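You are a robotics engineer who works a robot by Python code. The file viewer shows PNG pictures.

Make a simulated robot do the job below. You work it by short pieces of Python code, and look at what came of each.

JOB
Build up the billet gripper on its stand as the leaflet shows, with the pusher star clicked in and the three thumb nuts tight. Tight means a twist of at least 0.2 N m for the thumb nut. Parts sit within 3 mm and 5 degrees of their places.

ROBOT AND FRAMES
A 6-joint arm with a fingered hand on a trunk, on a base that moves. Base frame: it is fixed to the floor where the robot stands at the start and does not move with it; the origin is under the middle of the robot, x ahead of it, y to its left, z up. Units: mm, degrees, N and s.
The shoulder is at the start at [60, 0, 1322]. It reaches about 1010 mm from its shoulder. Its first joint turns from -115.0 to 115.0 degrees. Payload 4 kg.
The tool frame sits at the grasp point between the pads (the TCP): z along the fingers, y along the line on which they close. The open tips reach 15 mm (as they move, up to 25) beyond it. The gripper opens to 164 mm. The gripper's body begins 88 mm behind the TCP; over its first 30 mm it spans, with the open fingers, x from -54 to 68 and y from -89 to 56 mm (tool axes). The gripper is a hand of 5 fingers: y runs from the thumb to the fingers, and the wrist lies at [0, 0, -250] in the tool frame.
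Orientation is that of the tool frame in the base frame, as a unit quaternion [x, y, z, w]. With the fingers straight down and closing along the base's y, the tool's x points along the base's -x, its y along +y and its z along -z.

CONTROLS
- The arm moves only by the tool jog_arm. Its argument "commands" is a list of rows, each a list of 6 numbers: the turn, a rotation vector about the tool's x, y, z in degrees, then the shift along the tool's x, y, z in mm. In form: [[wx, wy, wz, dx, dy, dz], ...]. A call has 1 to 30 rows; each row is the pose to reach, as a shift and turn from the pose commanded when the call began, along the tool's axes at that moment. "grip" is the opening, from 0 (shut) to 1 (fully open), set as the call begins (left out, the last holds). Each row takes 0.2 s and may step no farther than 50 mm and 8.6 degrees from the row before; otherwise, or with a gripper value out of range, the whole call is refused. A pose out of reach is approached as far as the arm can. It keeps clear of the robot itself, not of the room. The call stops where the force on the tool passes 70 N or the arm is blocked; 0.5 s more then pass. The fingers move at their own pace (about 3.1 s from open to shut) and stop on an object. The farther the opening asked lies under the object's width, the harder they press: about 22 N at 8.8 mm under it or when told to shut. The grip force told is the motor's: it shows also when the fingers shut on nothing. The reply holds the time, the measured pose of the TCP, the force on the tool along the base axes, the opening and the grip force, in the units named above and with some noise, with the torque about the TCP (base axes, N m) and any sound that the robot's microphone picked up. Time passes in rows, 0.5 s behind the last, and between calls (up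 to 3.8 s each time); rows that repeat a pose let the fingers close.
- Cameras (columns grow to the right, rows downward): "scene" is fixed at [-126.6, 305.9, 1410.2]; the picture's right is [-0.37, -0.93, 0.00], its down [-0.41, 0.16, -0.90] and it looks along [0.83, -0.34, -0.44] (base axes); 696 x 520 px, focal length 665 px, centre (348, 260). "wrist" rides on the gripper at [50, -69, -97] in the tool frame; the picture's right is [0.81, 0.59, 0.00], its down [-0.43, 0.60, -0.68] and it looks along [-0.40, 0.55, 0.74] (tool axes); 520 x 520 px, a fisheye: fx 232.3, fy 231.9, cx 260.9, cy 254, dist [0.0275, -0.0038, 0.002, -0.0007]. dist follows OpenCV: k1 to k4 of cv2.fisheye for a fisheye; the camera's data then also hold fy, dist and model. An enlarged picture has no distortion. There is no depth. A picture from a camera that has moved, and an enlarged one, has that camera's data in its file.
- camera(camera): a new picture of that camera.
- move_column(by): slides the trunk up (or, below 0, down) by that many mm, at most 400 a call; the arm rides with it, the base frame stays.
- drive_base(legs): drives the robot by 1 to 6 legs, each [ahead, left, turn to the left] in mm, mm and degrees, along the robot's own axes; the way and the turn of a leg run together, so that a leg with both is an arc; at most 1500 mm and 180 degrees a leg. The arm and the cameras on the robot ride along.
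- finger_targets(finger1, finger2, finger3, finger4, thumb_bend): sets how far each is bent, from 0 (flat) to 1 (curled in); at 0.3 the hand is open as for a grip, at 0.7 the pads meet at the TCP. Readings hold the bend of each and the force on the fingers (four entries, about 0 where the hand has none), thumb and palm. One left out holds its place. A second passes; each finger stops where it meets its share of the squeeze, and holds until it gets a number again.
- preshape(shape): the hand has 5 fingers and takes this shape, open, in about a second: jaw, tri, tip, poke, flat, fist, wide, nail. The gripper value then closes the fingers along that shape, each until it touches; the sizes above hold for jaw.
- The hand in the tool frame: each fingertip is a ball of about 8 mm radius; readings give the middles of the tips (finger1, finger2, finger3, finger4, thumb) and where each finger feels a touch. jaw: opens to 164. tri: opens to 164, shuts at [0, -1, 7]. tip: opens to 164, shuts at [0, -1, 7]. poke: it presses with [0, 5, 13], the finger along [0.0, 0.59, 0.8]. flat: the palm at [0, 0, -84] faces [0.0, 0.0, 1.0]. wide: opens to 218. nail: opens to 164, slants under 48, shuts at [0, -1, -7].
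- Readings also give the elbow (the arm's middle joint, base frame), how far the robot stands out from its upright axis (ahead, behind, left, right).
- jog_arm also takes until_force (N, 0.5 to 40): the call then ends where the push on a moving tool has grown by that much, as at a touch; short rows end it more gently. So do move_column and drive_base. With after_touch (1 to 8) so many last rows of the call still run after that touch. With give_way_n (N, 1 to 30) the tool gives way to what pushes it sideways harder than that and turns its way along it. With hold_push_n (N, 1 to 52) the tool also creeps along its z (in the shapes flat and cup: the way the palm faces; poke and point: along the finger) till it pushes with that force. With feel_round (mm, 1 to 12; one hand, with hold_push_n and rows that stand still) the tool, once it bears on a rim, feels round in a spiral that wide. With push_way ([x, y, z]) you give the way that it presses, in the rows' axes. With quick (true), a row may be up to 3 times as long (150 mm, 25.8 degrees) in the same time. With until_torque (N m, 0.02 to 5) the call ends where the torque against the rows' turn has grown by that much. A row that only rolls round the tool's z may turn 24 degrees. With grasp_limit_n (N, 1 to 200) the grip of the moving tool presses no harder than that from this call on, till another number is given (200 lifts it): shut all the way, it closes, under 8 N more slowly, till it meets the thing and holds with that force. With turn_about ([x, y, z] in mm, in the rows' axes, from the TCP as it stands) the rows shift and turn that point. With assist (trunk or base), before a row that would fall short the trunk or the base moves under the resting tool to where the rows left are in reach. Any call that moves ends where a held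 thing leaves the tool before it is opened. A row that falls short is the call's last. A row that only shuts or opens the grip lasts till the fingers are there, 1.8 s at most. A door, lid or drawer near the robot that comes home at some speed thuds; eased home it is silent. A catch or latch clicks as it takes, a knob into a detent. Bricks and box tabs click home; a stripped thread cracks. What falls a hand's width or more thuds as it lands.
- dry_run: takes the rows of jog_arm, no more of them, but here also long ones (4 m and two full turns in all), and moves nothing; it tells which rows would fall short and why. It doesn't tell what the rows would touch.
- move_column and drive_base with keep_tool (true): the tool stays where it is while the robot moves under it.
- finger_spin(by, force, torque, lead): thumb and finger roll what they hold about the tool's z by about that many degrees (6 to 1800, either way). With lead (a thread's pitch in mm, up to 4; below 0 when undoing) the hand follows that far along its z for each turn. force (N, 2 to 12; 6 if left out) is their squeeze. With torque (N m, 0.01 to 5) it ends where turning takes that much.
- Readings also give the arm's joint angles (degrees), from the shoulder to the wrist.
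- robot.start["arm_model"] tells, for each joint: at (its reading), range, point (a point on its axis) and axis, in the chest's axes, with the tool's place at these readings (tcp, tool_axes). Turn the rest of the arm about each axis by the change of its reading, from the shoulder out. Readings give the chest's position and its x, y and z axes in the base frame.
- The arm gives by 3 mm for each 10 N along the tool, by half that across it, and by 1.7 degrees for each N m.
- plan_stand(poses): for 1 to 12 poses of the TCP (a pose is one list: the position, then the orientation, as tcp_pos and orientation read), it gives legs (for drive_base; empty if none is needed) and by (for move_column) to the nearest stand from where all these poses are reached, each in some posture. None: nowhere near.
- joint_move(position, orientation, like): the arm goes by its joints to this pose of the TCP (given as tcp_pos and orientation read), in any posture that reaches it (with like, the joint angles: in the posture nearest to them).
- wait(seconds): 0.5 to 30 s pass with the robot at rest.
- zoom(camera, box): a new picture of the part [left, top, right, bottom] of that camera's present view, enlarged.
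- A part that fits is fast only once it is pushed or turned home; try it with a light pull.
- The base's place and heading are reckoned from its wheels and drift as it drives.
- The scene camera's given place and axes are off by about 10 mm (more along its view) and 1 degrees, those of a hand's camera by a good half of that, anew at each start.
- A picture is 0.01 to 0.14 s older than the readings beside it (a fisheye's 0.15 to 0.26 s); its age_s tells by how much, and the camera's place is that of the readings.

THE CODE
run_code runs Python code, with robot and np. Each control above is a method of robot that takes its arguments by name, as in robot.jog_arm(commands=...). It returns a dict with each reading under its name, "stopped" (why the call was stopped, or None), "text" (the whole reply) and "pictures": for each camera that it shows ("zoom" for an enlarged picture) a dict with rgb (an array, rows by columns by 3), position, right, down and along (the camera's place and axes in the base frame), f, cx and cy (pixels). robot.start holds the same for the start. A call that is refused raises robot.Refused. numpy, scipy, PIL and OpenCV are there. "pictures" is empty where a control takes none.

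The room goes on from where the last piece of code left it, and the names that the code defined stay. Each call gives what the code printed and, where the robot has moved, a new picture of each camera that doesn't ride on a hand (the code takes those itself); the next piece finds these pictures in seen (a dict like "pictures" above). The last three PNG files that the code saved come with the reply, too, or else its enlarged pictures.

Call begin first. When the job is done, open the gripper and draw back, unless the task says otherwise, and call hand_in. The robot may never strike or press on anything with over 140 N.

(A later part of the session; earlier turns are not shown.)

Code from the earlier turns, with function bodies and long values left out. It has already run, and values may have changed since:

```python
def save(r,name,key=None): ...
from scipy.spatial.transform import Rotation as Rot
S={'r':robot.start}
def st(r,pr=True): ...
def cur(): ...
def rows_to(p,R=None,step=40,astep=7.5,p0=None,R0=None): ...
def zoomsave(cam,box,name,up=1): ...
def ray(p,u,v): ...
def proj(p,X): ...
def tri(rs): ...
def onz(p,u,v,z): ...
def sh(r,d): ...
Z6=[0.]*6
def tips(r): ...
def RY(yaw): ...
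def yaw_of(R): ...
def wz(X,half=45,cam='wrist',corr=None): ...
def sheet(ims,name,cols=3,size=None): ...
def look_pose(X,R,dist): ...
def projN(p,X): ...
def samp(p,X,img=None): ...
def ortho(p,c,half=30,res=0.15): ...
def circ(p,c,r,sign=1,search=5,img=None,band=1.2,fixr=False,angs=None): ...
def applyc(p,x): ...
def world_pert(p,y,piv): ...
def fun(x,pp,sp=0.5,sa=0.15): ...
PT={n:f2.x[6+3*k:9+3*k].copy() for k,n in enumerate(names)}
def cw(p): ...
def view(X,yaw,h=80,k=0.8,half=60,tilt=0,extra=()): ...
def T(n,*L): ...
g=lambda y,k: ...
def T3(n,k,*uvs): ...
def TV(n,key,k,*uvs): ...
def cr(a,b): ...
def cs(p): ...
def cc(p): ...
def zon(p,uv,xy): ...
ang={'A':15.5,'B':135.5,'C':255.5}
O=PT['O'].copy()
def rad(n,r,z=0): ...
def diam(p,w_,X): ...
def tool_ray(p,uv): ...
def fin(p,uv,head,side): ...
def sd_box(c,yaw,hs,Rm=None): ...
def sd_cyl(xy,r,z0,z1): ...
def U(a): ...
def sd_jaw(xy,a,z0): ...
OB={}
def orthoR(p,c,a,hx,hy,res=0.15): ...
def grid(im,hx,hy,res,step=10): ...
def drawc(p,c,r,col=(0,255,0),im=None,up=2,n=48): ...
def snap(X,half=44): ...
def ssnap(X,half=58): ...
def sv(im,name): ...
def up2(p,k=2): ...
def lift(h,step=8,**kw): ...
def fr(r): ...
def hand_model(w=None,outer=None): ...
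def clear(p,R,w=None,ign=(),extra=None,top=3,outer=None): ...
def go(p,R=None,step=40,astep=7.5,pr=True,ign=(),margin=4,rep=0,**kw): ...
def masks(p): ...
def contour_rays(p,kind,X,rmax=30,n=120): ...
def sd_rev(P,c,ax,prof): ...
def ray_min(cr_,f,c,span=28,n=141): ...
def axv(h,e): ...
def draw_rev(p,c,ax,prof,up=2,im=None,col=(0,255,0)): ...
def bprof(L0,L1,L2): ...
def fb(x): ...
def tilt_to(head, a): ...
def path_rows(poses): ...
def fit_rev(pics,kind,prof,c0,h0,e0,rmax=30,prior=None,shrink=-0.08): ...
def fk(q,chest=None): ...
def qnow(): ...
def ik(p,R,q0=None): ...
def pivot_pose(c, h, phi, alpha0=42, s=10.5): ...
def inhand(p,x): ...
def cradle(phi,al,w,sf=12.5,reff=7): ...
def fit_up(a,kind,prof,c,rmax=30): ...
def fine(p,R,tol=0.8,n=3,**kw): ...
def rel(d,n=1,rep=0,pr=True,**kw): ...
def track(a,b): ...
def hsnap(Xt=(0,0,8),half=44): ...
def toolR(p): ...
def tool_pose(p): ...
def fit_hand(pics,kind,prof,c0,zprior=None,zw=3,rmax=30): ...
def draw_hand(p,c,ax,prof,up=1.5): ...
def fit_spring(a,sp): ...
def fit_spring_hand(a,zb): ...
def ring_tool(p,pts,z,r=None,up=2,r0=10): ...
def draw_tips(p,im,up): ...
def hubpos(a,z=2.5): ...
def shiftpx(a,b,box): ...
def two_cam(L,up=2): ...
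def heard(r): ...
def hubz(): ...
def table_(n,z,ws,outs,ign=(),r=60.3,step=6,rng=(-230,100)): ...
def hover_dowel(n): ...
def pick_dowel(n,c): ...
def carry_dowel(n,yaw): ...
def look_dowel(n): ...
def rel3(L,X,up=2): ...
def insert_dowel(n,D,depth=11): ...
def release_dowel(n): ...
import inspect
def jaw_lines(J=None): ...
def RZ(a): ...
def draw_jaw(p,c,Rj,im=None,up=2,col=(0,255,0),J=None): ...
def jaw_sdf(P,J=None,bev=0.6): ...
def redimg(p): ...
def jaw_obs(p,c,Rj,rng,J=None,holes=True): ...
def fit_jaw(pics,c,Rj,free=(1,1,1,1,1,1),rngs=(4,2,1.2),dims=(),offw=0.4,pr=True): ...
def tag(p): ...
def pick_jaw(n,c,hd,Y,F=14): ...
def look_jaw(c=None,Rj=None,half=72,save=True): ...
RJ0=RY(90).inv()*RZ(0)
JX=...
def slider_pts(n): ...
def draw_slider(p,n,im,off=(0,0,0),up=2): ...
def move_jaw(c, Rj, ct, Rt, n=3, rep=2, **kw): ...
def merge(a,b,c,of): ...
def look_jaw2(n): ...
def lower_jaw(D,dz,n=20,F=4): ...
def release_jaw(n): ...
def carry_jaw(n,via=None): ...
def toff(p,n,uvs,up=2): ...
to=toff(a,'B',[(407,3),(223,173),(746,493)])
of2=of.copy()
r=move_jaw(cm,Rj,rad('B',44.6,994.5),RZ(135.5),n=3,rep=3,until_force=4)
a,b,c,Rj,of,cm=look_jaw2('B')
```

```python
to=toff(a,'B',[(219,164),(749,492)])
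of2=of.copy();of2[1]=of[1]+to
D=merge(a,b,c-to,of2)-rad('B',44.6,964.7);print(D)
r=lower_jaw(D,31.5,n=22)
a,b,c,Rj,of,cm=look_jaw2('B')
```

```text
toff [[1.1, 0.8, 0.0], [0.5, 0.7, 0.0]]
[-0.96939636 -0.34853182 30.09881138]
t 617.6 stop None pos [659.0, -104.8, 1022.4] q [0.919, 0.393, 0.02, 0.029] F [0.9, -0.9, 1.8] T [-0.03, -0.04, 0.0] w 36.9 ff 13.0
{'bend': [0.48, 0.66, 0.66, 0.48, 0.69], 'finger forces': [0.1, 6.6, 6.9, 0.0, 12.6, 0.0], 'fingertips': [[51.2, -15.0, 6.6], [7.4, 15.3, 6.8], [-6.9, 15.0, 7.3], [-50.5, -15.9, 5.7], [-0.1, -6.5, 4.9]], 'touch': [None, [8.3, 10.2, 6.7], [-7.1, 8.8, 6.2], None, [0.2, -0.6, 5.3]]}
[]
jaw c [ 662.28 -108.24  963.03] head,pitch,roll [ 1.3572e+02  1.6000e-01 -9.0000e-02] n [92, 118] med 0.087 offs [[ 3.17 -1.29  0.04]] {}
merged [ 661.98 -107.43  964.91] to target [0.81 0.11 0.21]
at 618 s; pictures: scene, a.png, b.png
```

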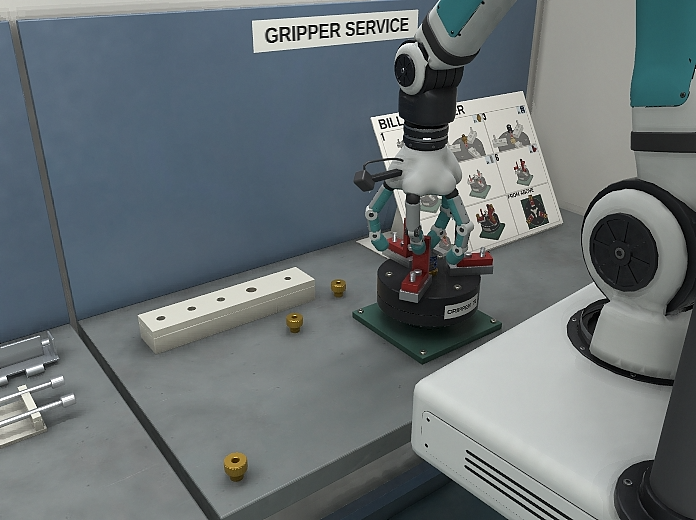

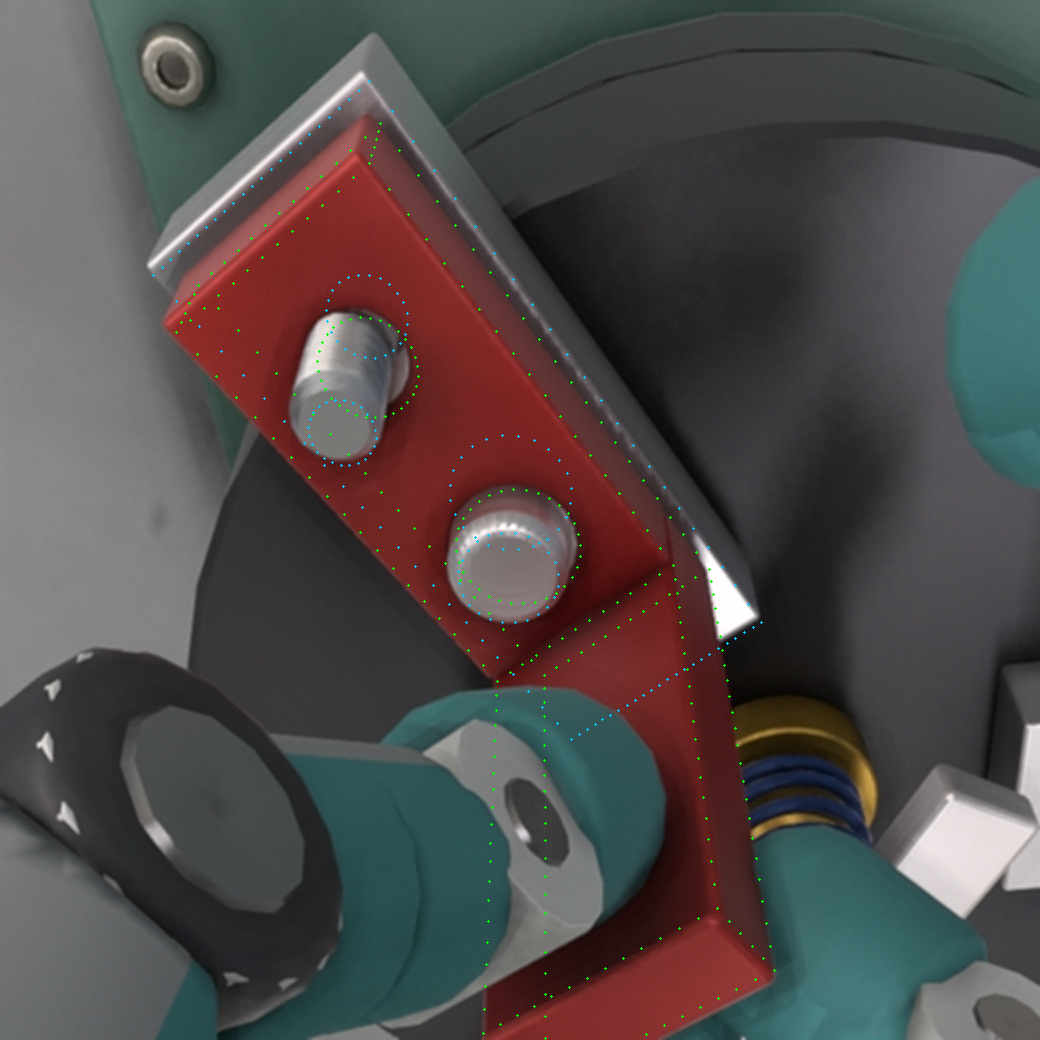

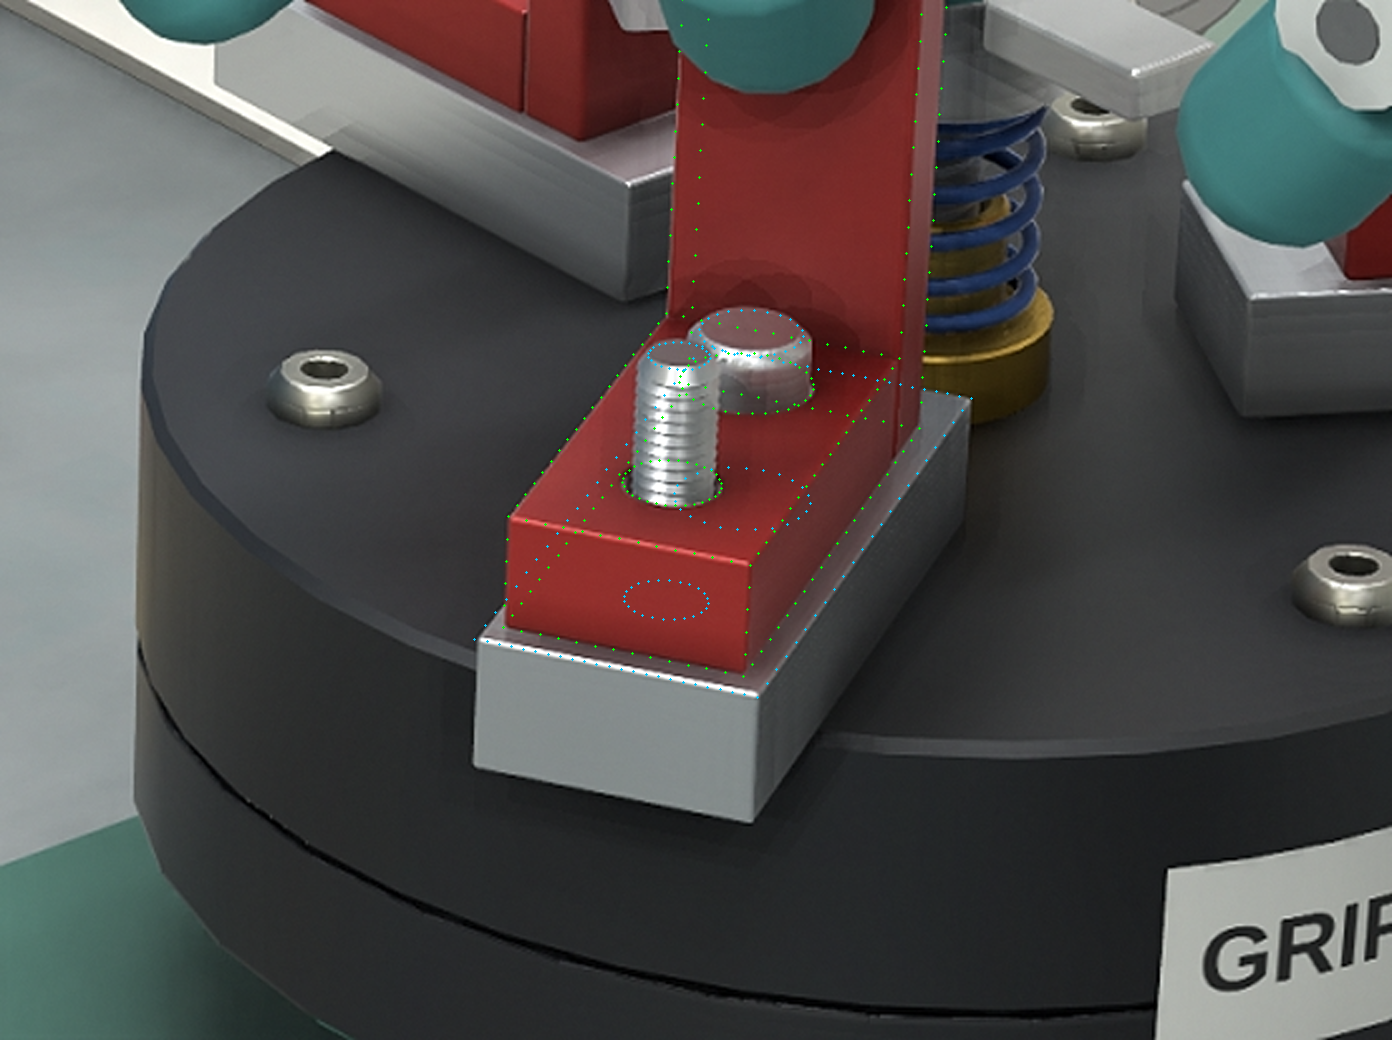

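```python
r=st(robot.finger_targets(finger2=0.62,finger3=0.62,thumb_bend=0.62));r=st(robot.wait(seconds=0.8),False);fr(r);S['extra']=None
r=rel([0,0,30],5,pr=False);r=rel([0,0,45],2);print(heard(r))
OB['JB']=sd_jaw(rad('B',44.6),ang['B'],964.7)
r=go([600,60,1100],RY(-90),pr=False)
b=tag(ssnap(np.r_[O[:2],985],half=70));im=None
for n in 'ABC': im=draw_jaw(b,rad(n,44.6,964.7),RZ(ang[n]),im=im)
sv(im,'a.png')
print(list(OB))
for z in (1016,1004):
    print(z)
    for dl in range(-44,45,4):
        yaw=ang['B']+180+dl-198
        print(dl,[clear(rad('B',83.3,z),RY(yaw),w_,['studB'],outer=o,top=2) for w_,o in((22,103),(32,118))])
```

```text
t 618.8 stop None pos [658.8, -105.2, 1022.3] q [0.919, 0.393, 0.019, 0.029] F [-0.9, 0.2, -0.1] T [0.01, 0.0, 0.03] w 36.2 ff 0.0
{'bend': [0.48, 0.62, 0.62, 0.48, 0.62], 'finger forces': [0.0, 0.0, 0.0, 0.0, 0.0, 0.0], 'fingertips': [[51.2, -15.0, 6.6], [14.1, 19.1, 7.7], [-14.3, 19.7, 6.9], [-50.5, -15.9, 5.7], [-1.0, -23.6, 7.1]], 'touch': None}
t 621.9 stop None pos [660.0, -104.2, 1096.7] q [0.92, 0.392, 0.02, 0.029] F [0.6, -0.7, 0.1] T [0.01, 0.02, 0.03] w 36.2 ff 0.1
[]
['wall', 'table', 'leaflet', 'body', 'plate', 'sliderA', 'studA', 'sliderB', 'studB', 'sliderC', 'studC', 'rack', 'nutA', 'nutB', 'nutC', 'chest', 'bush', 'bushfl', 'spring', 'hub', 'arm0', 'arm1', 'arm2', 'dowA', 'dowB', 'dowC', 'JA', 'JC', 'JB']
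1016
-44 [[(-5.1, 'JB'), (16.5, 'dowB')], [(-4.6, 'JB'), (16.6, 'dowB')]]
-40 [[(-2.6, 'JB'), (15.0, 'JC')], [(-2.0, 'JB'), (15.8, 'JC')]]
-36 [[(-0.0, 'JB'), (7.9, 'JC')], [(0.5, 'JB'), (8.2, 'JC')]]
-32 [[(1.2, 'JC'), (2.5, 'JB')], [(0.9, 'JC'), (3.0, 'JB')]]
-28 [[(-5.0, 'JC'), (4.9, 'JB')], [(-5.5, 'JC'), (5.4, 'JB')]]
-24 [[(-11.0, 'JC'), (7.2, 'JB')], [(-8.6, 'JC'), (7.8, 'JB')]]
-20 [[(-8.2, 'JC'), (9.5, 'JB')], [(-11.9, 'JC'), (10.1, 'JB')]]
-16 [[(-3.3, 'JC'), (11.8, 'JB')], [(-12.8, 'JC'), (12.4, 'JB')]]
-12 [[(1.8, 'JC'), (10.2, 'hub')], [(-6.2, 'JC'), (14.5, 'JB')]]
-8 [[(7.3, 'JC'), (7.3, 'arm2')], [(1.9, 'JC'), (16.6, 'JB')]]
-4 [[(5.3, 'arm2'), (6.6, 'hub')], [(9.9, 'JC'), (16.1, 'arm2')]]
0 [[(5.3, 'arm2'), (6.3, 'hub')], [(16.0, 'arm2'), (18.0, 'JA')]]
4 [[(5.3, 'arm2'), (6.6, 'hub')], [(9.9, 'JA'), (16.1, 'arm2')]]
8 [[(7.3, 'JA'), (7.3, 'arm2')], [(1.9, 'JA'), (16.6, 'JB')]]
12 [[(1.8, 'JA'), (10.2, 'hub')], [(-6.2, 'JA'), (14.5, 'JB')]]
16 [[(-3.3, 'JA'), (11.8, 'JB')], [(-12.8, 'JA'), (12.4, 'JB')]]
20 [[(-8.2, 'JA'), (9.5, 'JB')], [(-11.9, 'JA'), (10.1, 'JB')]]
24 [[(-11.0, 'JA'), (7.2, 'JB')], [(-8.6, 'JA'), (7.8, 'JB')]]
28 [[(-5.0, 'JA'), (4.9, 'JB')], [(-5.5, 'JA'), (5.4, 'JB')]]
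32 [[(1.2, 'JA'), (2.5, 'JB')], [(0.9, 'JA'), (3.0, 'JB')]]
36 [[(-0.0, 'JB'), (7.9, 'JA')], [(0.5, 'JB'), (8.2, 'JA')]]
40 [[(-2.6, 'JB'), (15.0, 'JA')], [(-2.0, 'JB'), (15.8, 'JA')]]
44 [[(-5.1, 'JB'), (16.5, 'dowB')], [(-4.6, 'JB'), (16.6, 'dowB')]]
1004
-44 [[(-5.1, 'JB'), (4.9, 'dowB')], [(-4.6, 'JB'), (5.1, 'dowB')]]
-40 [[(-2.6, 'JB'), (5.5, 'dowB')], [(-2.0, 'JB'), (5.8, 'dowB')]]
-36 [[(-0.0, 'JB'), (6.1, 'dowB')], [(0.5, 'JB'), (6.6, 'dowB')]]
-32 [[(1.2, 'JC'), (2.5, 'JB')], [(-0.1, 'JC'), (3.0, 'JB')]]
-28 [[(-5.0, 'JC'), (4.9, 'JB')], [(-7.7, 'JC'), (5.4, 'JB')]]
-24 [[(-11.0, 'JC'), (7.2, 'JB')], [(-13.1, 'JC'), (7.8, 'JB')]]
-20 [[(-8.2, 'JC'), (9.4, 'dowB')], [(-15.4, 'JC'), (10.1, 'JB')]]
-16 [[(-3.3, 'JC'), (7.9, 'hub')], [(-12.8, 'JC'), (11.9, 'dowB')]]
-12 [[(1.8, 'JC'), (3.3, 'hub')], [(-6.2, 'JC'), (12.8, 'arm2')]]
-8 [[(-1.6, 'arm2'), (-0.5, 'hub')], [(1.9, 'JC'), (7.3, 'arm2')]]
-4 [[(-6.5, 'arm2'), (-3.0, 'hub')], [(4.2, 'arm2'), (9.9, 'JC')]]
0 [[(-6.7, 'arm2'), (-3.9, 'hub')], [(4.0, 'arm2'), (13.3, 'JB')]]
4 [[(-6.5, 'arm2'), (-3.0, 'hub')], [(4.2, 'arm2'), (9.9, 'JA')]]
8 [[(-1.6, 'arm2'), (-0.5, 'hub')], [(1.9, 'JA'), (7.3, 'arm2')]]
12 [[(1.8, 'JA'), (3.3, 'hub')], [(-6.2, 'JA'), (12.8, 'arm2')]]
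16 [[(-3.3, 'JA'), (7.9, 'hub')], [(-12.8, 'JA'), (11.9, 'dowB')]]
20 [[(-8.2, 'JA'), (9.4, 'dowB')], [(-15.4, 'JA'), (10.1, 'JB')]]
24 [[(-11.0, 'JA'), (7.2, 'JB')], [(-13.1, 'JA'), (7.8, 'JB')]]
28 [[(-5.0, 'JA'), (4.9, 'JB')], [(-7.7, 'JA'), (5.4, 'JB')]]
32 [[(1.2, 'JA'), (2.5, 'JB')], [(-0.1, 'JA'), (3.0, 'JB')]]
36 [[(-0.0, 'JB'), (6.1, 'dowB')], [(0.5, 'JB'), (6.6, 'dowB')]]
40 [[(-2.6, 'JB'), (5.5, 'dowB')], [(-2.0, 'JB'), (5.8, 'dowB')]]
44 [[(-5.1, 'JB'), (4.9, 'dowB')], [(-4.6, 'JB'), (5.1, 'dowB')]]
at 624 s; pictures: scene, a.png
```

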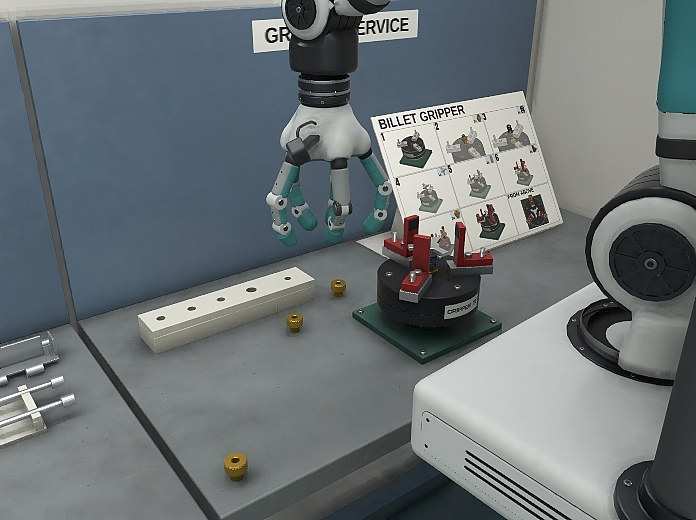

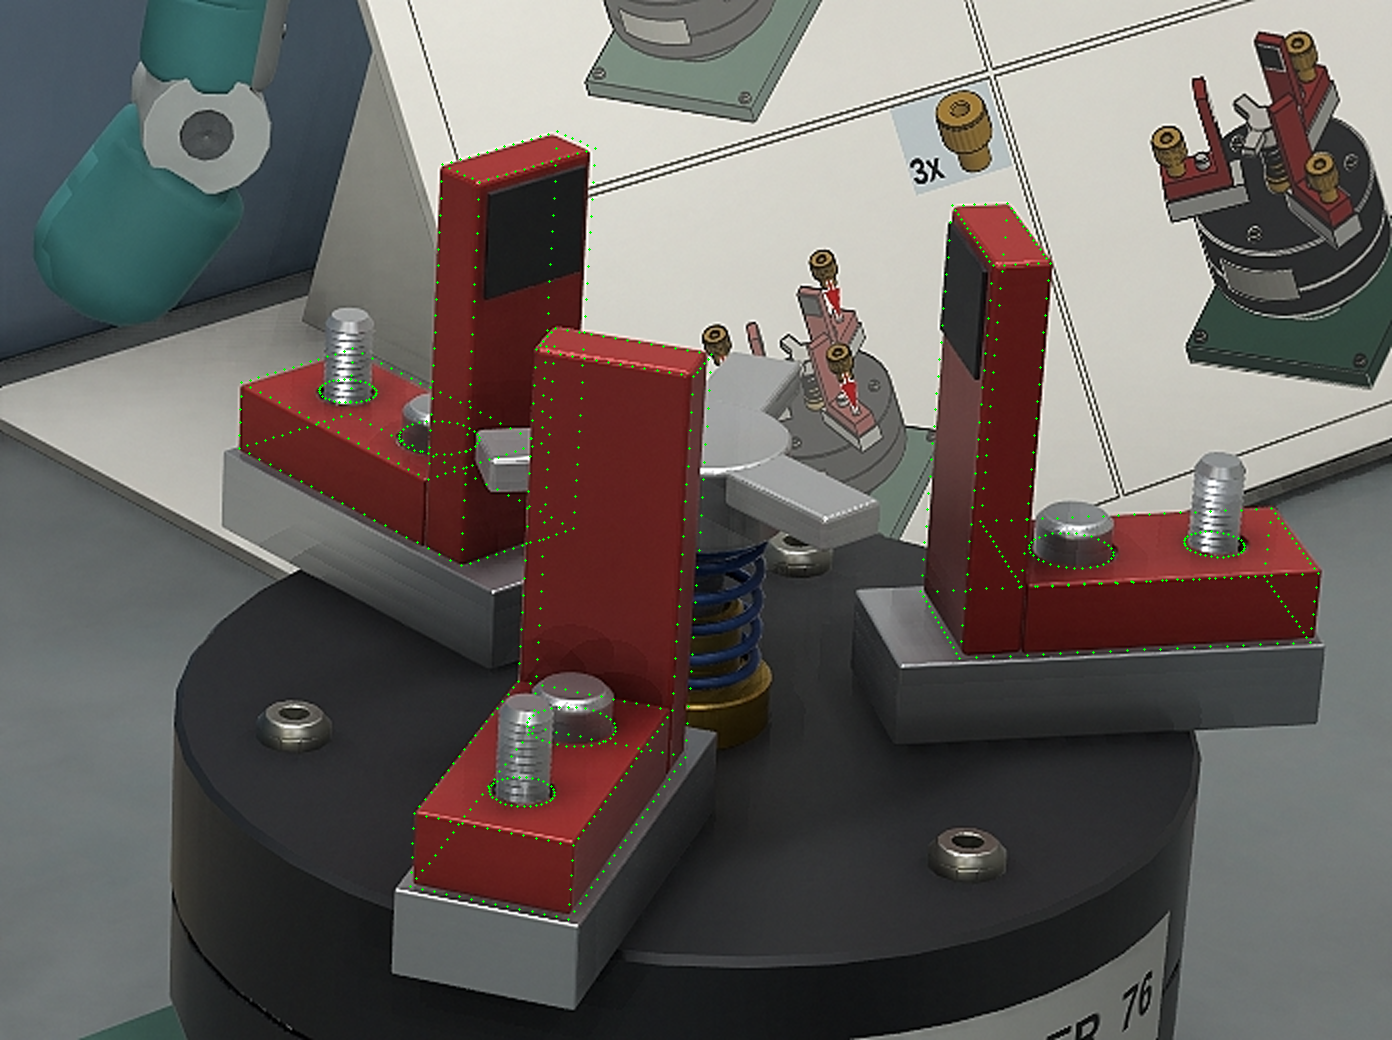

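```python
print(PT['nutC'],PT['nutA'],PT['nutB'])
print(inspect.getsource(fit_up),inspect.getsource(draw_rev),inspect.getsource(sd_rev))
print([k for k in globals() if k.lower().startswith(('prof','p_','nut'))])
c0=np.array([462.5,220.0,884.5])
print([(y,clear(c0,RY(y),34,['nutC','table'],outer=118,top=1)[0]) for y in range(-240,120,30)])
r=go([*c0[:2],1040],RY(-60),grip=44/164,pr=False,grasp_limit_n=10)
r=go([*c0[:2],912],RY(-60),step=25,rep=3);fr(r)
a=snap(c0-[0,0,10],half=44);b=ssnap(c0-[0,0,10],half=44);sv(drawc(a,c0,13),'a.png');sv(drawc(b,c0,13),'b.png')
```

```text
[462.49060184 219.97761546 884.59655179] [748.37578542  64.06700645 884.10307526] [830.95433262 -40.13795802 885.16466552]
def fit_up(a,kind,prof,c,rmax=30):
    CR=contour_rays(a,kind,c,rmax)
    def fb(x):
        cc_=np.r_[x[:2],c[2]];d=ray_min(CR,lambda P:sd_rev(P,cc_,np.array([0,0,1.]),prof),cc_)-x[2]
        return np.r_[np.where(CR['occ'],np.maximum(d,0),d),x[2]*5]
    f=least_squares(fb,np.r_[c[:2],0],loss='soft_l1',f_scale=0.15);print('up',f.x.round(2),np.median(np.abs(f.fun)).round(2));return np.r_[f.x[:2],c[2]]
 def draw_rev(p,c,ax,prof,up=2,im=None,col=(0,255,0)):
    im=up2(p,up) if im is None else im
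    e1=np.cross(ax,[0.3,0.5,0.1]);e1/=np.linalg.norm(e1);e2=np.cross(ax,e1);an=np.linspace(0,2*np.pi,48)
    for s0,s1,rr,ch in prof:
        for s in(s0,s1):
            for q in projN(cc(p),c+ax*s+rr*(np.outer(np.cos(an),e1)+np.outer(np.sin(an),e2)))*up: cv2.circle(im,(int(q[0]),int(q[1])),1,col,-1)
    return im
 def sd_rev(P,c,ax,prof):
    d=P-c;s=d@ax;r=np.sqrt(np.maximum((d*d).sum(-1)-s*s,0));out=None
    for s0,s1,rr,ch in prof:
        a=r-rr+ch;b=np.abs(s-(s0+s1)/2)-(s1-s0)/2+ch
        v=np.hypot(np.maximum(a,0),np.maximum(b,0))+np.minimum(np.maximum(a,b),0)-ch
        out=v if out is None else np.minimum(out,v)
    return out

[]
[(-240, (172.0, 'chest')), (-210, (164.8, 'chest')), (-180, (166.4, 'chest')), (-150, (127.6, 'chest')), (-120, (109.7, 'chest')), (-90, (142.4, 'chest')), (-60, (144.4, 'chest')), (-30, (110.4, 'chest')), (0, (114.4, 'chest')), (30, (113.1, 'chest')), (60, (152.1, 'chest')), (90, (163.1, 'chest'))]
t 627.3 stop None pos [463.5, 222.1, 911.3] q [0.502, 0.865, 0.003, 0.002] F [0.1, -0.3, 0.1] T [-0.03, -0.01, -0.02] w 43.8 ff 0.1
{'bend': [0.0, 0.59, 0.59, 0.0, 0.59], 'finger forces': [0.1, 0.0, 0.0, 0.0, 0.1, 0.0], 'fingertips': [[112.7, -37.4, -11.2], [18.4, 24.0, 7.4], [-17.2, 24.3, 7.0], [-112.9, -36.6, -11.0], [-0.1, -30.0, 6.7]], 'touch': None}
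at 627 s; pictures: scene, a.png, b.png
```

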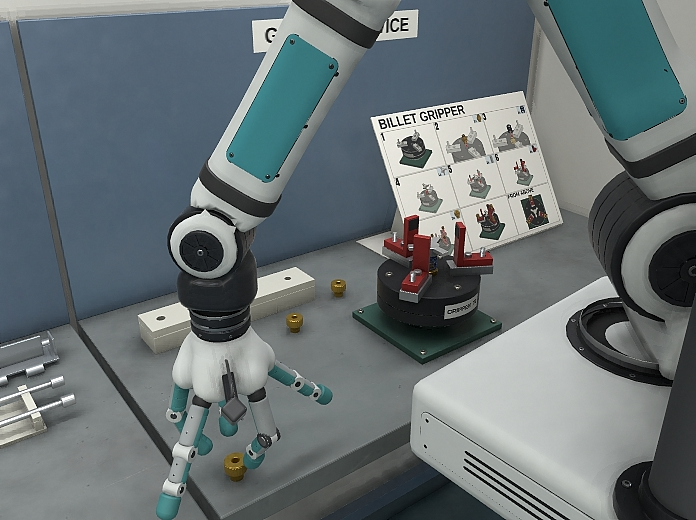

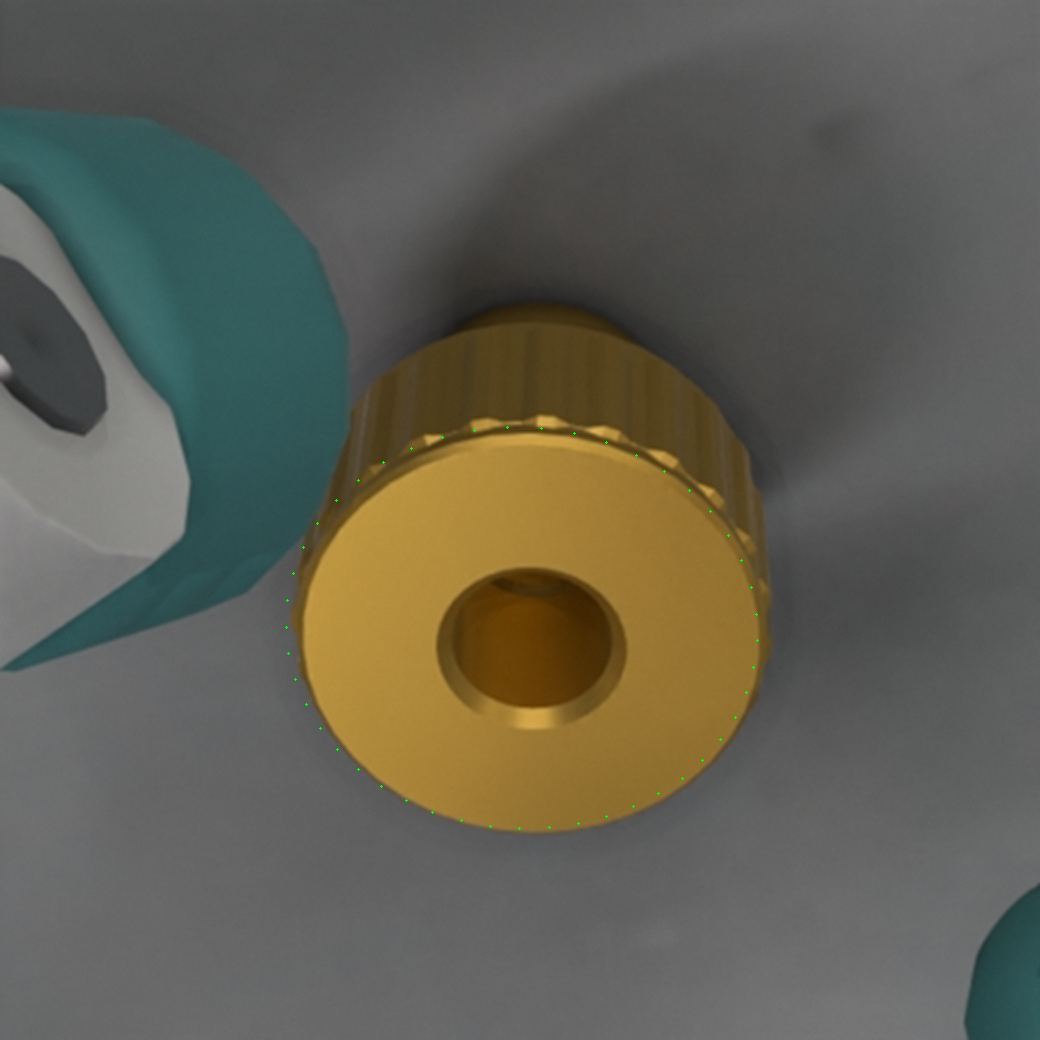

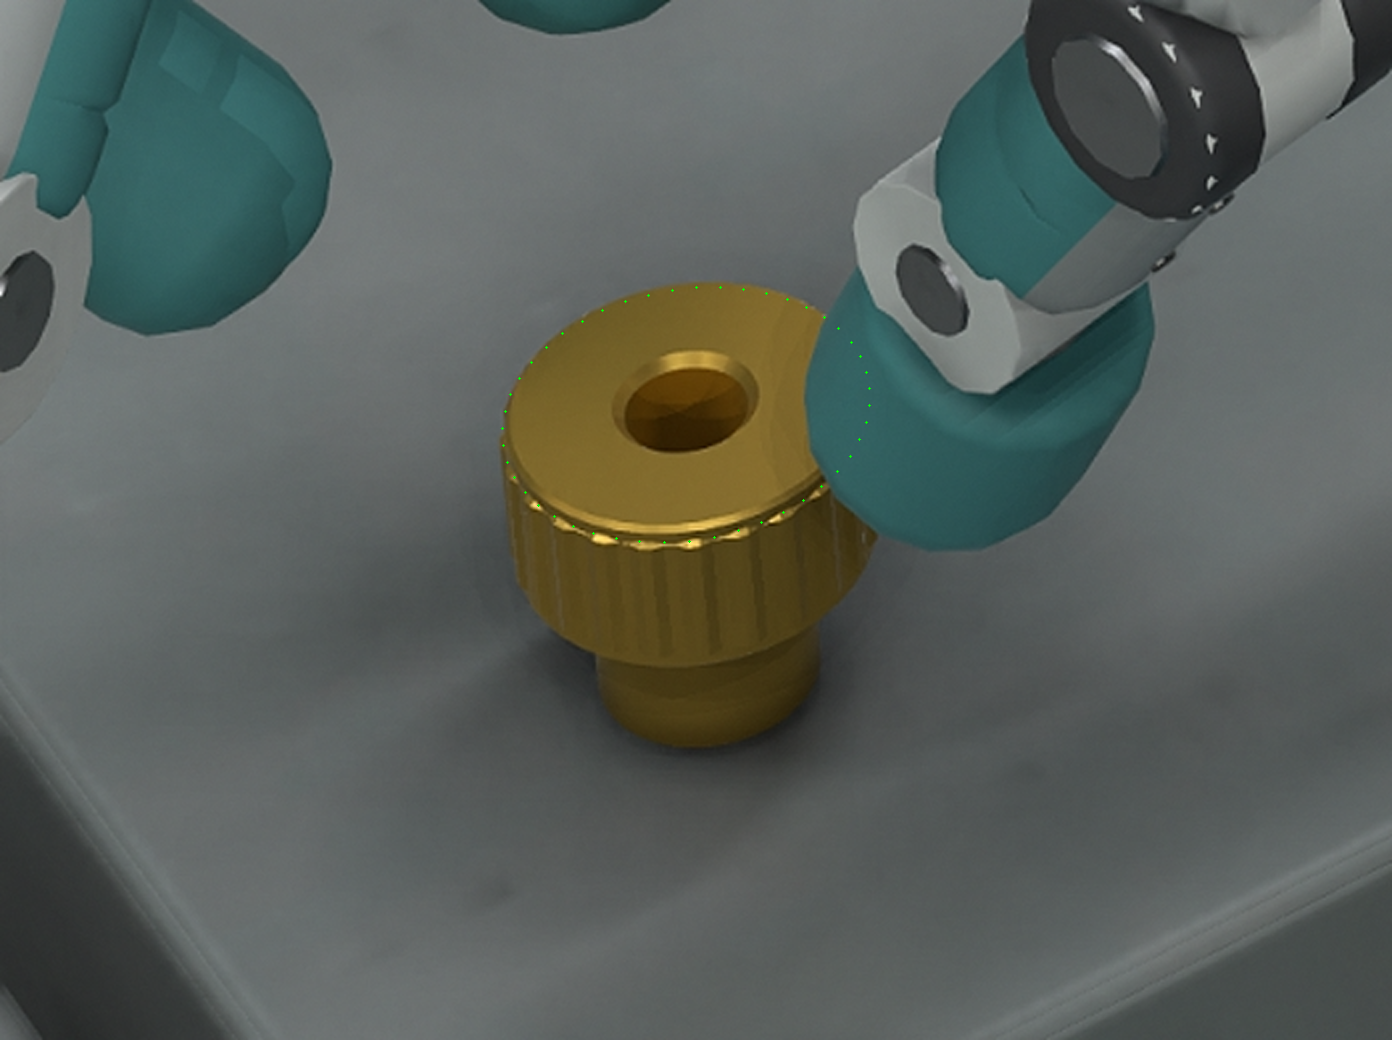

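```python
NP=[(-14.1,0,13.0,0.8),(-24.5,-14,7.75,0.6)]
c=fit_up(a,'brass',NP,c0)
r=go([c[0],c[1]+0,885.5],RY(-60),step=6,ign=['nutC'],rep=2,margin=2,until_force=5)
print(r['joint angles'])
r=st(robot.finger_spin(by=60,force=5));print(r['text']);
a=hsnap((0,0,8),60);sv(up2(a,1.5),'a.png')
```

```text
up [4.6309e+02 2.2046e+02 1.8000e-01] 0.06
t 628.9 stop None pos [463.6, 218.5, 886.4] q [0.502, 0.865, 0.0, -0.003] F [0.1, -0.1, 0.4] T [-0.02, -0.01, 0.0] w 43.8 ff 0.0
[-42.1, 25.9, 0.0, 126.6, 0.8, 27.3, 31.8]
t 636.8 stop None pos [463.8, 218.8, 885.6] q [0.865, 0.501, -0.001, 0.0] F [0.6, -0.2, 0.3] T [0.0, -0.04, 0.01] w 26.5 ff 0.1
clock: 636.8
tcp_pos: [463.8, 218.8, 885.6]
orientation: [0.865, 0.501, -0.001, 0.0]
force: [0.6, -0.2, 0.3]
mean force: [-0.12, -0.12, 0.21]
ft_torque: [0.0, -0.04, 0.01]
grip_width: 26.5
finger_force: 0.1
shape: tip
bend: [0.0, 0.63, 0.63, 0.0, 0.64]
finger forces: [0.0, 0.0, 0.0, 0.0, 0.1, 0.1]
fingertips: [[112.0, -36.3, -9.9], [13.1, 17.9, 7.0], [-13.5, 17.8, 7.0], [-112.9, -36.6, -11.0], [0.4, -21.7, 6.7]]
joint angles: [-42.2, 26.1, 0.0, 126.3, 0.1, 27.6, 92.2]
elbow: [362.5, 23.2, 1474.8]
trunk travel left (down, up): [-705.0, 285.0]
robot x, y, heading: [217.3, -169.5, 20.1]
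stands out: [441.0, 352.0, 396.0, 320.0]
chest position: [216.7, -166.2, 1177.3]
chest axes: [[0.9386, 0.3449, -0.0009], [-0.3449, 0.9386, -0.0019], [0.0001, 0.0021, 1.0]]
fingers rolled: 60.0
strokes: 1
at 637 s; pictures: scene, a.png
```

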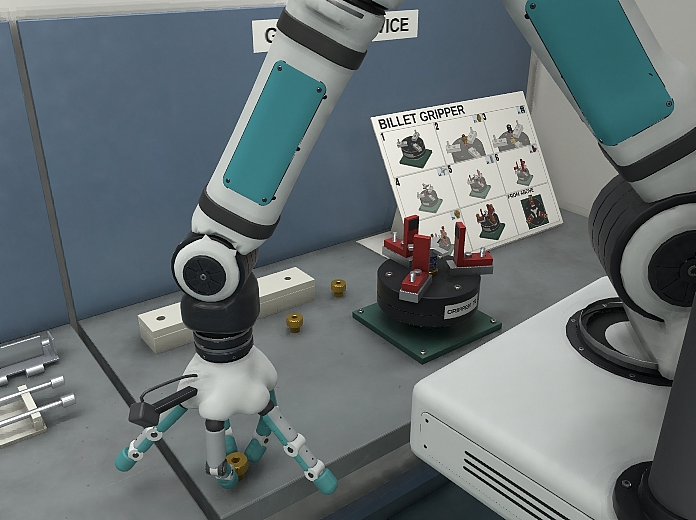

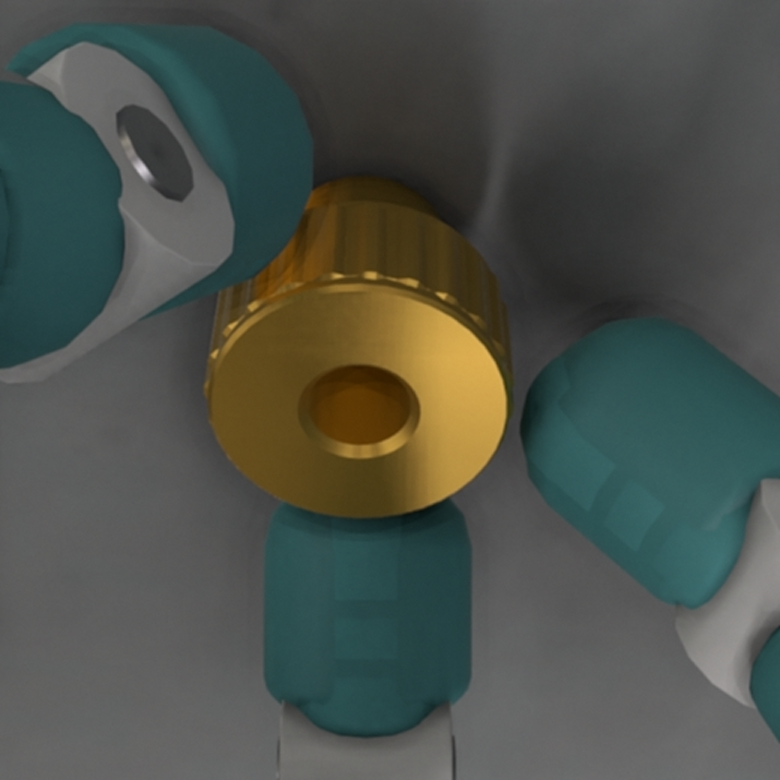

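```python
def npose(G,Y,th,side):
    # side=+1: finger1 raised, -1: finger4 raised
    R=RY(Y)*Rot.from_rotvec([0,side*th,0],degrees=True)
    return np.array(G,float)-R.apply([0,0,6.5]),R
p_,R_=npose([0,0,0],0,15,1);print(R_.apply([112,-36,-10]),R_.apply([-112,-36,-10]))
def Yc(n,side): return (ang[n]-18 if side>0 else ang[n]+198)
for zc in (1007,1000,994):
    for th in (8,12,16,20,24):
        row=[]
        for dl in range(-45,46,5):
            p_,R_=npose(rad('C',83.3,zc),Yc('C',1)+dl,th,1)
            row.append(int(np.floor(min(clear(p_,R_,w_,['studC'],outer=o,top=1)[0][0] for w_,o in((22,103),(22,112),(31,118))))))
        print(zc,th,row)
```

```text
[-105.59550209  -36.           38.64699131] [110.771883   -36.         -19.32847479]
1007 8 [-4, -1, 2, -4, -9, -8, -6, 1, 9, 16, 8, 0, -6, -8, -9, -3, 2, -1, -4]
1007 12 [-3, 0, 3, -1, -8, -5, 1, 6, 13, 18, 10, 4, -1, -6, -7, 0, 3, 0, -3]
1007 16 [-2, 1, 4, 2, -2, 0, 5, 11, 17, 18, 14, 8, 3, -1, -1, 4, 4, 1, -2]
1007 20 [-1, 2, 4, 7, 5, 7, 11, 16, 17, 17, 17, 13, 8, 5, 6, 8, 5, 2, 0]
1007 24 [-1, 2, 5, 7, 10, 12, 14, 16, 16, 16, 16, 16, 14, 12, 11, 9, 6, 4, 1]
1000 8 [-4, -1, 2, -5, -13, -13, -10, -1, 9, 9, 6, -3, -10, -14, -12, -4, 2, -1, -4]
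1000 12 [-3, 0, 3, -5, -9, -8, -4, 3, 11, 12, 8, 1, -6, -8, -8, -2, 3, 0, -3]
1000 16 [-2, 1, 4, -1, -7, -3, 2, 8, 11, 11, 11, 5, 0, -5, -5, 2, 4, 1, -2]
1000 20 [-1, 2, 4, 2, -1, 2, 7, 11, 11, 10, 10, 9, 4, -1, 0, 6, 5, 2, 0]
1000 24 [-1, 2, 5, 7, 6, 8, 10, 10, 10, 9, 9, 10, 9, 6, 7, 9, 6, 4, 1]
994 8 [-4, -1, 2, -5, -13, -15, -10, -1, 3, 3, 3, -3, -12, -14, -12, -4, 2, -1, -4]
994 12 [-3, 0, 3, -6, -14, -11, -7, 0, 6, 6, 6, -3, -9, -13, -11, -3, 3, 0, -3]
994 16 [-2, 1, 3, -4, -7, -6, -1, 5, 6, 5, 5, 2, -4, -7, -6, 0, 4, 1, -2]
994 20 [-1, 2, 3, -1, -5, -1, 5, 5, 5, 5, 5, 5, 1, -4, -3, 4, 5, 2, 0]
994 24 [-1, 2, 3, 3, 1, 4, 4, 4, 4, 4, 4, 4, 4, 1, 2, 5, 5, 4, 1]
at 637 s; pictures: none, as the robot has not moved
```

```python
def hand_model(w=None,outer=None):
    S_=[];ft=np.array(S['r']['fingertips'])
    def fing(head,rho):
        e=np.array([np.cos(np.radians(head)),np.sin(np.radians(head)),0])
        tab=np.array([[5,49,-41,28,-9,6.5],[21,53,-42,38,-11,6.5],[53,62,-44.3,60.3,-13.3,6.5],[66,65.5,-44,69,-11.5,10.3],[77,68.5,-45,77,-12,10.5],[90,72,-47,86,-16,6.5],[103,76,-51,95,-22,0.7],[118,81,-55,104,-29,-10]])
        v=[np.interp(rho,tab[:,0],tab[:,k]) for k in range(1,6)]
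        P=[e*a+[0,0,b] for a,b in[(46,-89),v[0:2],v[2:4],(rho,v[4])]];rad_=[11,12,11,8.5 if rho<80 else 10]
        for k in range(3):
            for t in np.linspace(0,1,6)[:-1]: S_.append((*(P[k]*(1-t)+P[k+1]*t),rad_[k]*(1-t)+rad_[k+1]*t))
        S_.append((*P[-1],rad_[-1]))
    rh=np.linalg.norm(ft[:,:2],axis=1)
    for h,k in((-90,4),(54,1),(126,2)): fing(h,rh[k] if w is None else 8+w/2)
    for j,(h,k) in enumerate(((-18,0),(198,3))): fing(h,rh[k] if outer is None else (outer if np.isscalar(outer) else outer[j]))
    S_+=[(56,-78,-108,26),(0,0,-170,45),(0,0,-230,55)]+[(42*np.cos(a),42*np.sin(a),-102,18) for a in np.radians([-90,-18,54,126,198])]
    return np.array(S_)
for zc in (1007,995.5):
    for th in (0,6,10,14):
        for o in (60,66,72,78,84):
            row=[]
            for dl in range(-40,41,5):
                p_,R_=npose(rad('C',83.3,zc),Yc('C',1)+dl,th,1)
                row.append(min(clear(p_,R_,w_,['studC'],outer=o,top=1)[0] for w_ in(22,31)))
            print(zc,th,o,[int(np.floor(x[0])) for x in row],min(row[2:-2])[1])
```

```text
1007 0 60 [-3, 0, 2, 0, 0, 1, 2, 3, 2, 3, 2, 1, 0, 0, 2, 0, -3] arm1
1007 0 66 [-3, 0, -1, -5, -5, -4, -3, -3, -4, -3, -3, -4, -5, -5, -1, 0, -3] arm1
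1007 0 72 [-3, 0, -1, -5, -5, -5, -5, -5, -5, -5, -5, -5, -5, -5, -1, 0, -3] arm1
1007 0 78 [-3, 0, -1, -5, -5, -5, -5, -5, -5, -5, -5, -5, -5, -5, -1, 0, -3] arm1
1007 0 84 [-3, 0, 0, -2, -3, -4, -4, -4, -4, -4, -4, -4, -3, -2, 0, 0, -3] arm1
1007 6 60 [-1, 2, 5, 5, 5, 6, 7, 7, 6, 7, 7, 6, 5, 5, 5, 1, -2] JC
1007 6 66 [-1, 2, 4, 2, 2, 2, 3, 3, 2, 3, 3, 2, 2, 2, 4, 1, -2] arm1
1007 6 72 [-1, 2, 4, 2, 2, 2, 2, 2, 2, 2, 2, 2, 2, 2, 4, 1, -2] arm1
1007 6 78 [-1, 2, 5, 3, 3, 3, 3, 3, 3, 3, 3, 3, 3, 3, 5, 1, -2] arm1
1007 6 84 [-1, 2, 5, 5, 5, 4, 4, 4, 4, 4, 4, 4, 5, 5, 5, 1, -2] arm1
1007 10 60 [0, 3, 6, 7, 5, 5, 6, 6, 7, 6, 5, 5, 6, 8, 6, 3, 0] JC
1007 10 66 [0, 3, 6, 6, 6, 6, 7, 7, 7, 7, 7, 6, 6, 6, 6, 3, 0] JC
1007 10 72 [0, 3, 6, 7, 7, 7, 7, 7, 7, 7, 7, 7, 7, 7, 6, 3, 0] JC
1007 10 78 [0, 3, 6, 8, 8, 8, 8, 8, 8, 8, 8, 8, 8, 8, 6, 3, 0] JC
1007 10 84 [0, 3, 6, 8, 9, 10, 10, 10, 10, 10, 10, 10, 9, 8, 6, 3, 0] JC
1007 14 60 [1, 3, 6, 6, 4, 4, 5, 5, 5, 5, 4, 4, 5, 7, 6, 4, 1] JC
1007 14 66 [1, 3, 6, 9, 9, 9, 9, 10, 10, 10, 9, 9, 9, 9, 6, 4, 1] JC
1007 14 72 [1, 3, 6, 9, 11, 12, 12, 12, 12, 12, 12, 12, 12, 9, 6, 4, 1] JC
1007 14 78 [1, 3, 6, 9, 11, 13, 13, 13, 13, 13, 13, 13, 12, 9, 6, 4, 1] JC
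1007 14 84 [1, 3, 6, 9, 10, 14, 15, 15, 15, 15, 15, 13, 10, 9, 6, 4, 1] JC
995.5 0 60 [-3, 0, -2, -5, -4, -3, -2, -1, -2, -1, -2, -3, -4, -5, -2, 0, -3] arm1
995.5 0 66 [-3, 0, -3, -9, -9, -8, -7, -6, -7, -6, -7, -8, -9, -9, -3, 0, -3] arm1
995.5 0 72 [-3, 0, -3, -9, -12, -12, -11, -11, -12, -11, -11, -12, -12, -9, -3, 0, -3] arm1
995.5 0 78 [-3, 0, -3, -10, -11, -12, -12, -14, -16, -14, -12, -12, -11, -10, -3, 0, -3] hub
995.5 0 84 [-3, 0, -2, -6, -6, -8, -10, -16, -16, -16, -10, -8, -6, -6, -2, 0, -3] hub
995.5 6 60 [-1, 2, 0, -2, -2, -1, 1, 1, 0, 1, 1, -1, -2, -2, 0, 1, -2] arm1
995.5 6 66 [-1, 2, -2, -8, -8, -7, -5, -5, -6, -5, -5, -7, -8, -8, -2, 1, -2] arm1
995.5 6 72 [-1, 2, -2, -9, -9, -9, -9, -9, -9, -9, -9, -9, -9, -9, -2, 1, -2] arm1
995.5 6 78 [-1, 2, -2, -8, -8, -8, -8, -8, -8, -8, -8, -8, -8, -8, -2, 1, -2] arm1
995.5 6 84 [-1, 2, -1, -4, -5, -6, -7, -7, -7, -7, -7, -6, -5, -4, -1, 1, -2] hub
995.5 10 60 [0, 3, 1, -1, 0, 1, 2, 2, 2, 3, 2, 1, 0, -1, 2, 3, 0] arm1
995.5 10 66 [0, 3, -1, -5, -5, -4, -3, -3, -4, -3, -3, -4, -5, -5, -1, 3, 0] arm2
995.5 10 72 [0, 3, -1, -4, -4, -4, -4, -4, -4, -4, -4, -4, -4, -4, -1, 3, 0] arm1
995.5 10 78 [0, 3, 0, -3, -3, -3, -3, -3, -3, -3, -3, -3, -3, -3, 0, 3, 0] arm1
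995.5 10 84 [0, 3, 1, -1, -1, -2, -2, -2, -2, -2, -2, -2, -1, -1, 2, 3, 0] arm1
995.5 14 60 [1, 3, 4, 2, 2, 2, 3, 3, 3, 3, 2, 2, 3, 2, 4, 4, 1] JC
995.5 14 66 [1, 3, 1, -1, -1, 0, 1, 1, 0, 1, 0, 0, -1, -1, 2, 4, 1] arm2
995.5 14 72 [1, 3, 2, 0, 0, 0, 0, 0, 0, 0, 0, 0, 0, 0, 3, 4, 1] arm1
995.5 14 78 [1, 3, 4, 2, 2, 2, 2, 2, 2, 2, 2, 2, 2, 2, 4, 4, 1] arm1
995.5 14 84 [1, 3, 5, 4, 4, 4, 4, 4, 4, 4, 4, 4, 4, 4, 6, 4, 1] arm1
at 637 s; pictures: none, as the robot has not moved
```

```python
r=st(robot.jog_arm(commands=[Z6]*2,grip=42/164,grasp_limit_n=9),False)
rel([0,0,22],3,pr=False)
p,R=cur()
p_,R_=npose([c[0],c[1],901],-60,6,-1);r=go(p_,R_,rep=3,ign=['nutC'])
a=snap(c-[0,0,10],half=44);c=fit_up(a,'brass',NP,c)
def pick_nut(n,c,Y,th,side,F=9,zc=878.8):
    p_,R_=npose([c[0],c[1],zc],Y,th,side)
    r=go(p_,R_,step=5,ign=[n],rep=2,margin=2,until_force=5)
    r=st(robot.jog_arm(commands=[Z6]*4,grip=0.0,grasp_limit_n=F));fr(r)
    assert min(r['finger forces'][k] for k in(1,2,4))>1
    r=st(robot.finger_targets(finger1=0,finger4=0),False)
    r=rel([0,0,20],6,rep=3);fr(r);print(heard(r));del OB[n]
pick_nut('nutC',c,-60,6,-1)
a=hsnap((0,0,10),44);t,R=cur();b=ssnap(t-[0,0,12],half=40)
S['nc'],S['nax']=fit_hand([a,b],'brass',NP,np.array([0,0,1.0]),zprior=1.0)
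print('axis world',R.apply(S['nax']).round(3))
sv(draw_rev(a,t+R.apply(S['nc']),R.apply(S['nax']),NP),'a.png');sv(draw_rev(b,t+R.apply(S['nc']),R.apply(S['nax']),NP),'b.png')
```

```text
t 641.3 stop None pos [463.5, 221.1, 906.9] q [0.5, 0.865, -0.026, 0.044] F [0.4, -0.1, 0.2] T [-0.02, 0.02, -0.03] w 40.1 ff 0.1
up [4.6363e+02 2.1992e+02 2.9000e-01] 0.11
t 642.9 stop None pos [462.2, 220.4, 886.4] q [0.5, 0.865, -0.026, 0.044] F [-0.5, 0.2, 0.1] T [0.01, 0.01, 0.0] w 40.1 ff 0.2
t 644.7 stop None pos [462.1, 220.3, 886.2] q [0.5, 0.865, -0.026, 0.044] F [0.3, 0.4, 0.8] T [0.0, 0.03, -0.02] w 21.3 ff 6.0
{'bend': [0.16, 0.66, 0.65, 0.16, 0.65], 'finger forces': [0.0, 3.1, 3.1, 0.0, 5.4, 0.0], 'fingertips': [[101.1, -33.8, -0.8], [9.6, 14.2, 5.7], [-11.2, 16.0, 6.4], [-101.0, -33.4, -1.0], [0.1, -18.4, 6.2]], 'touch': [None, [6.7, 7.9, 7.2], [-10.0, 10.1, 6.3], None, [-1.4, -12.3, 6.2]]}
t 647.5 stop None pos [462.5, 221.8, 906.0] q [0.5, 0.865, -0.026, 0.044] F [-0.3, -0.5, -0.6] T [0.0, 0.0, -0.01] w 90.4 ff 5.5
{'bend': [0.14, 0.66, 0.64, 0.14, 0.65], 'finger forces': [0.1, 3.1, 3.0, 0.0, 5.3, 0.0], 'fingertips': [[104.7, -33.4, -3.4], [9.6, 14.2, 5.7], [-11.2, 16.0, 6.4], [-103.5, -34.1, -4.9], [0.1, -18.4, 6.2]], 'touch': [None, [6.5, 8.9, 6.8], [-10.0, 9.8, 6.3], None, [-1.6, -11.8, 5.7]]}
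[]
hand c [-3.26  0.53  0.98] lean [-11.4   3.7] sh 0.16 offs [-0.   0.  -0.  -0.3  0.6  0.6]
axis world [ 0.102 -0.049  0.994]
at 648 s; pictures: scene, a.png, b.png
```

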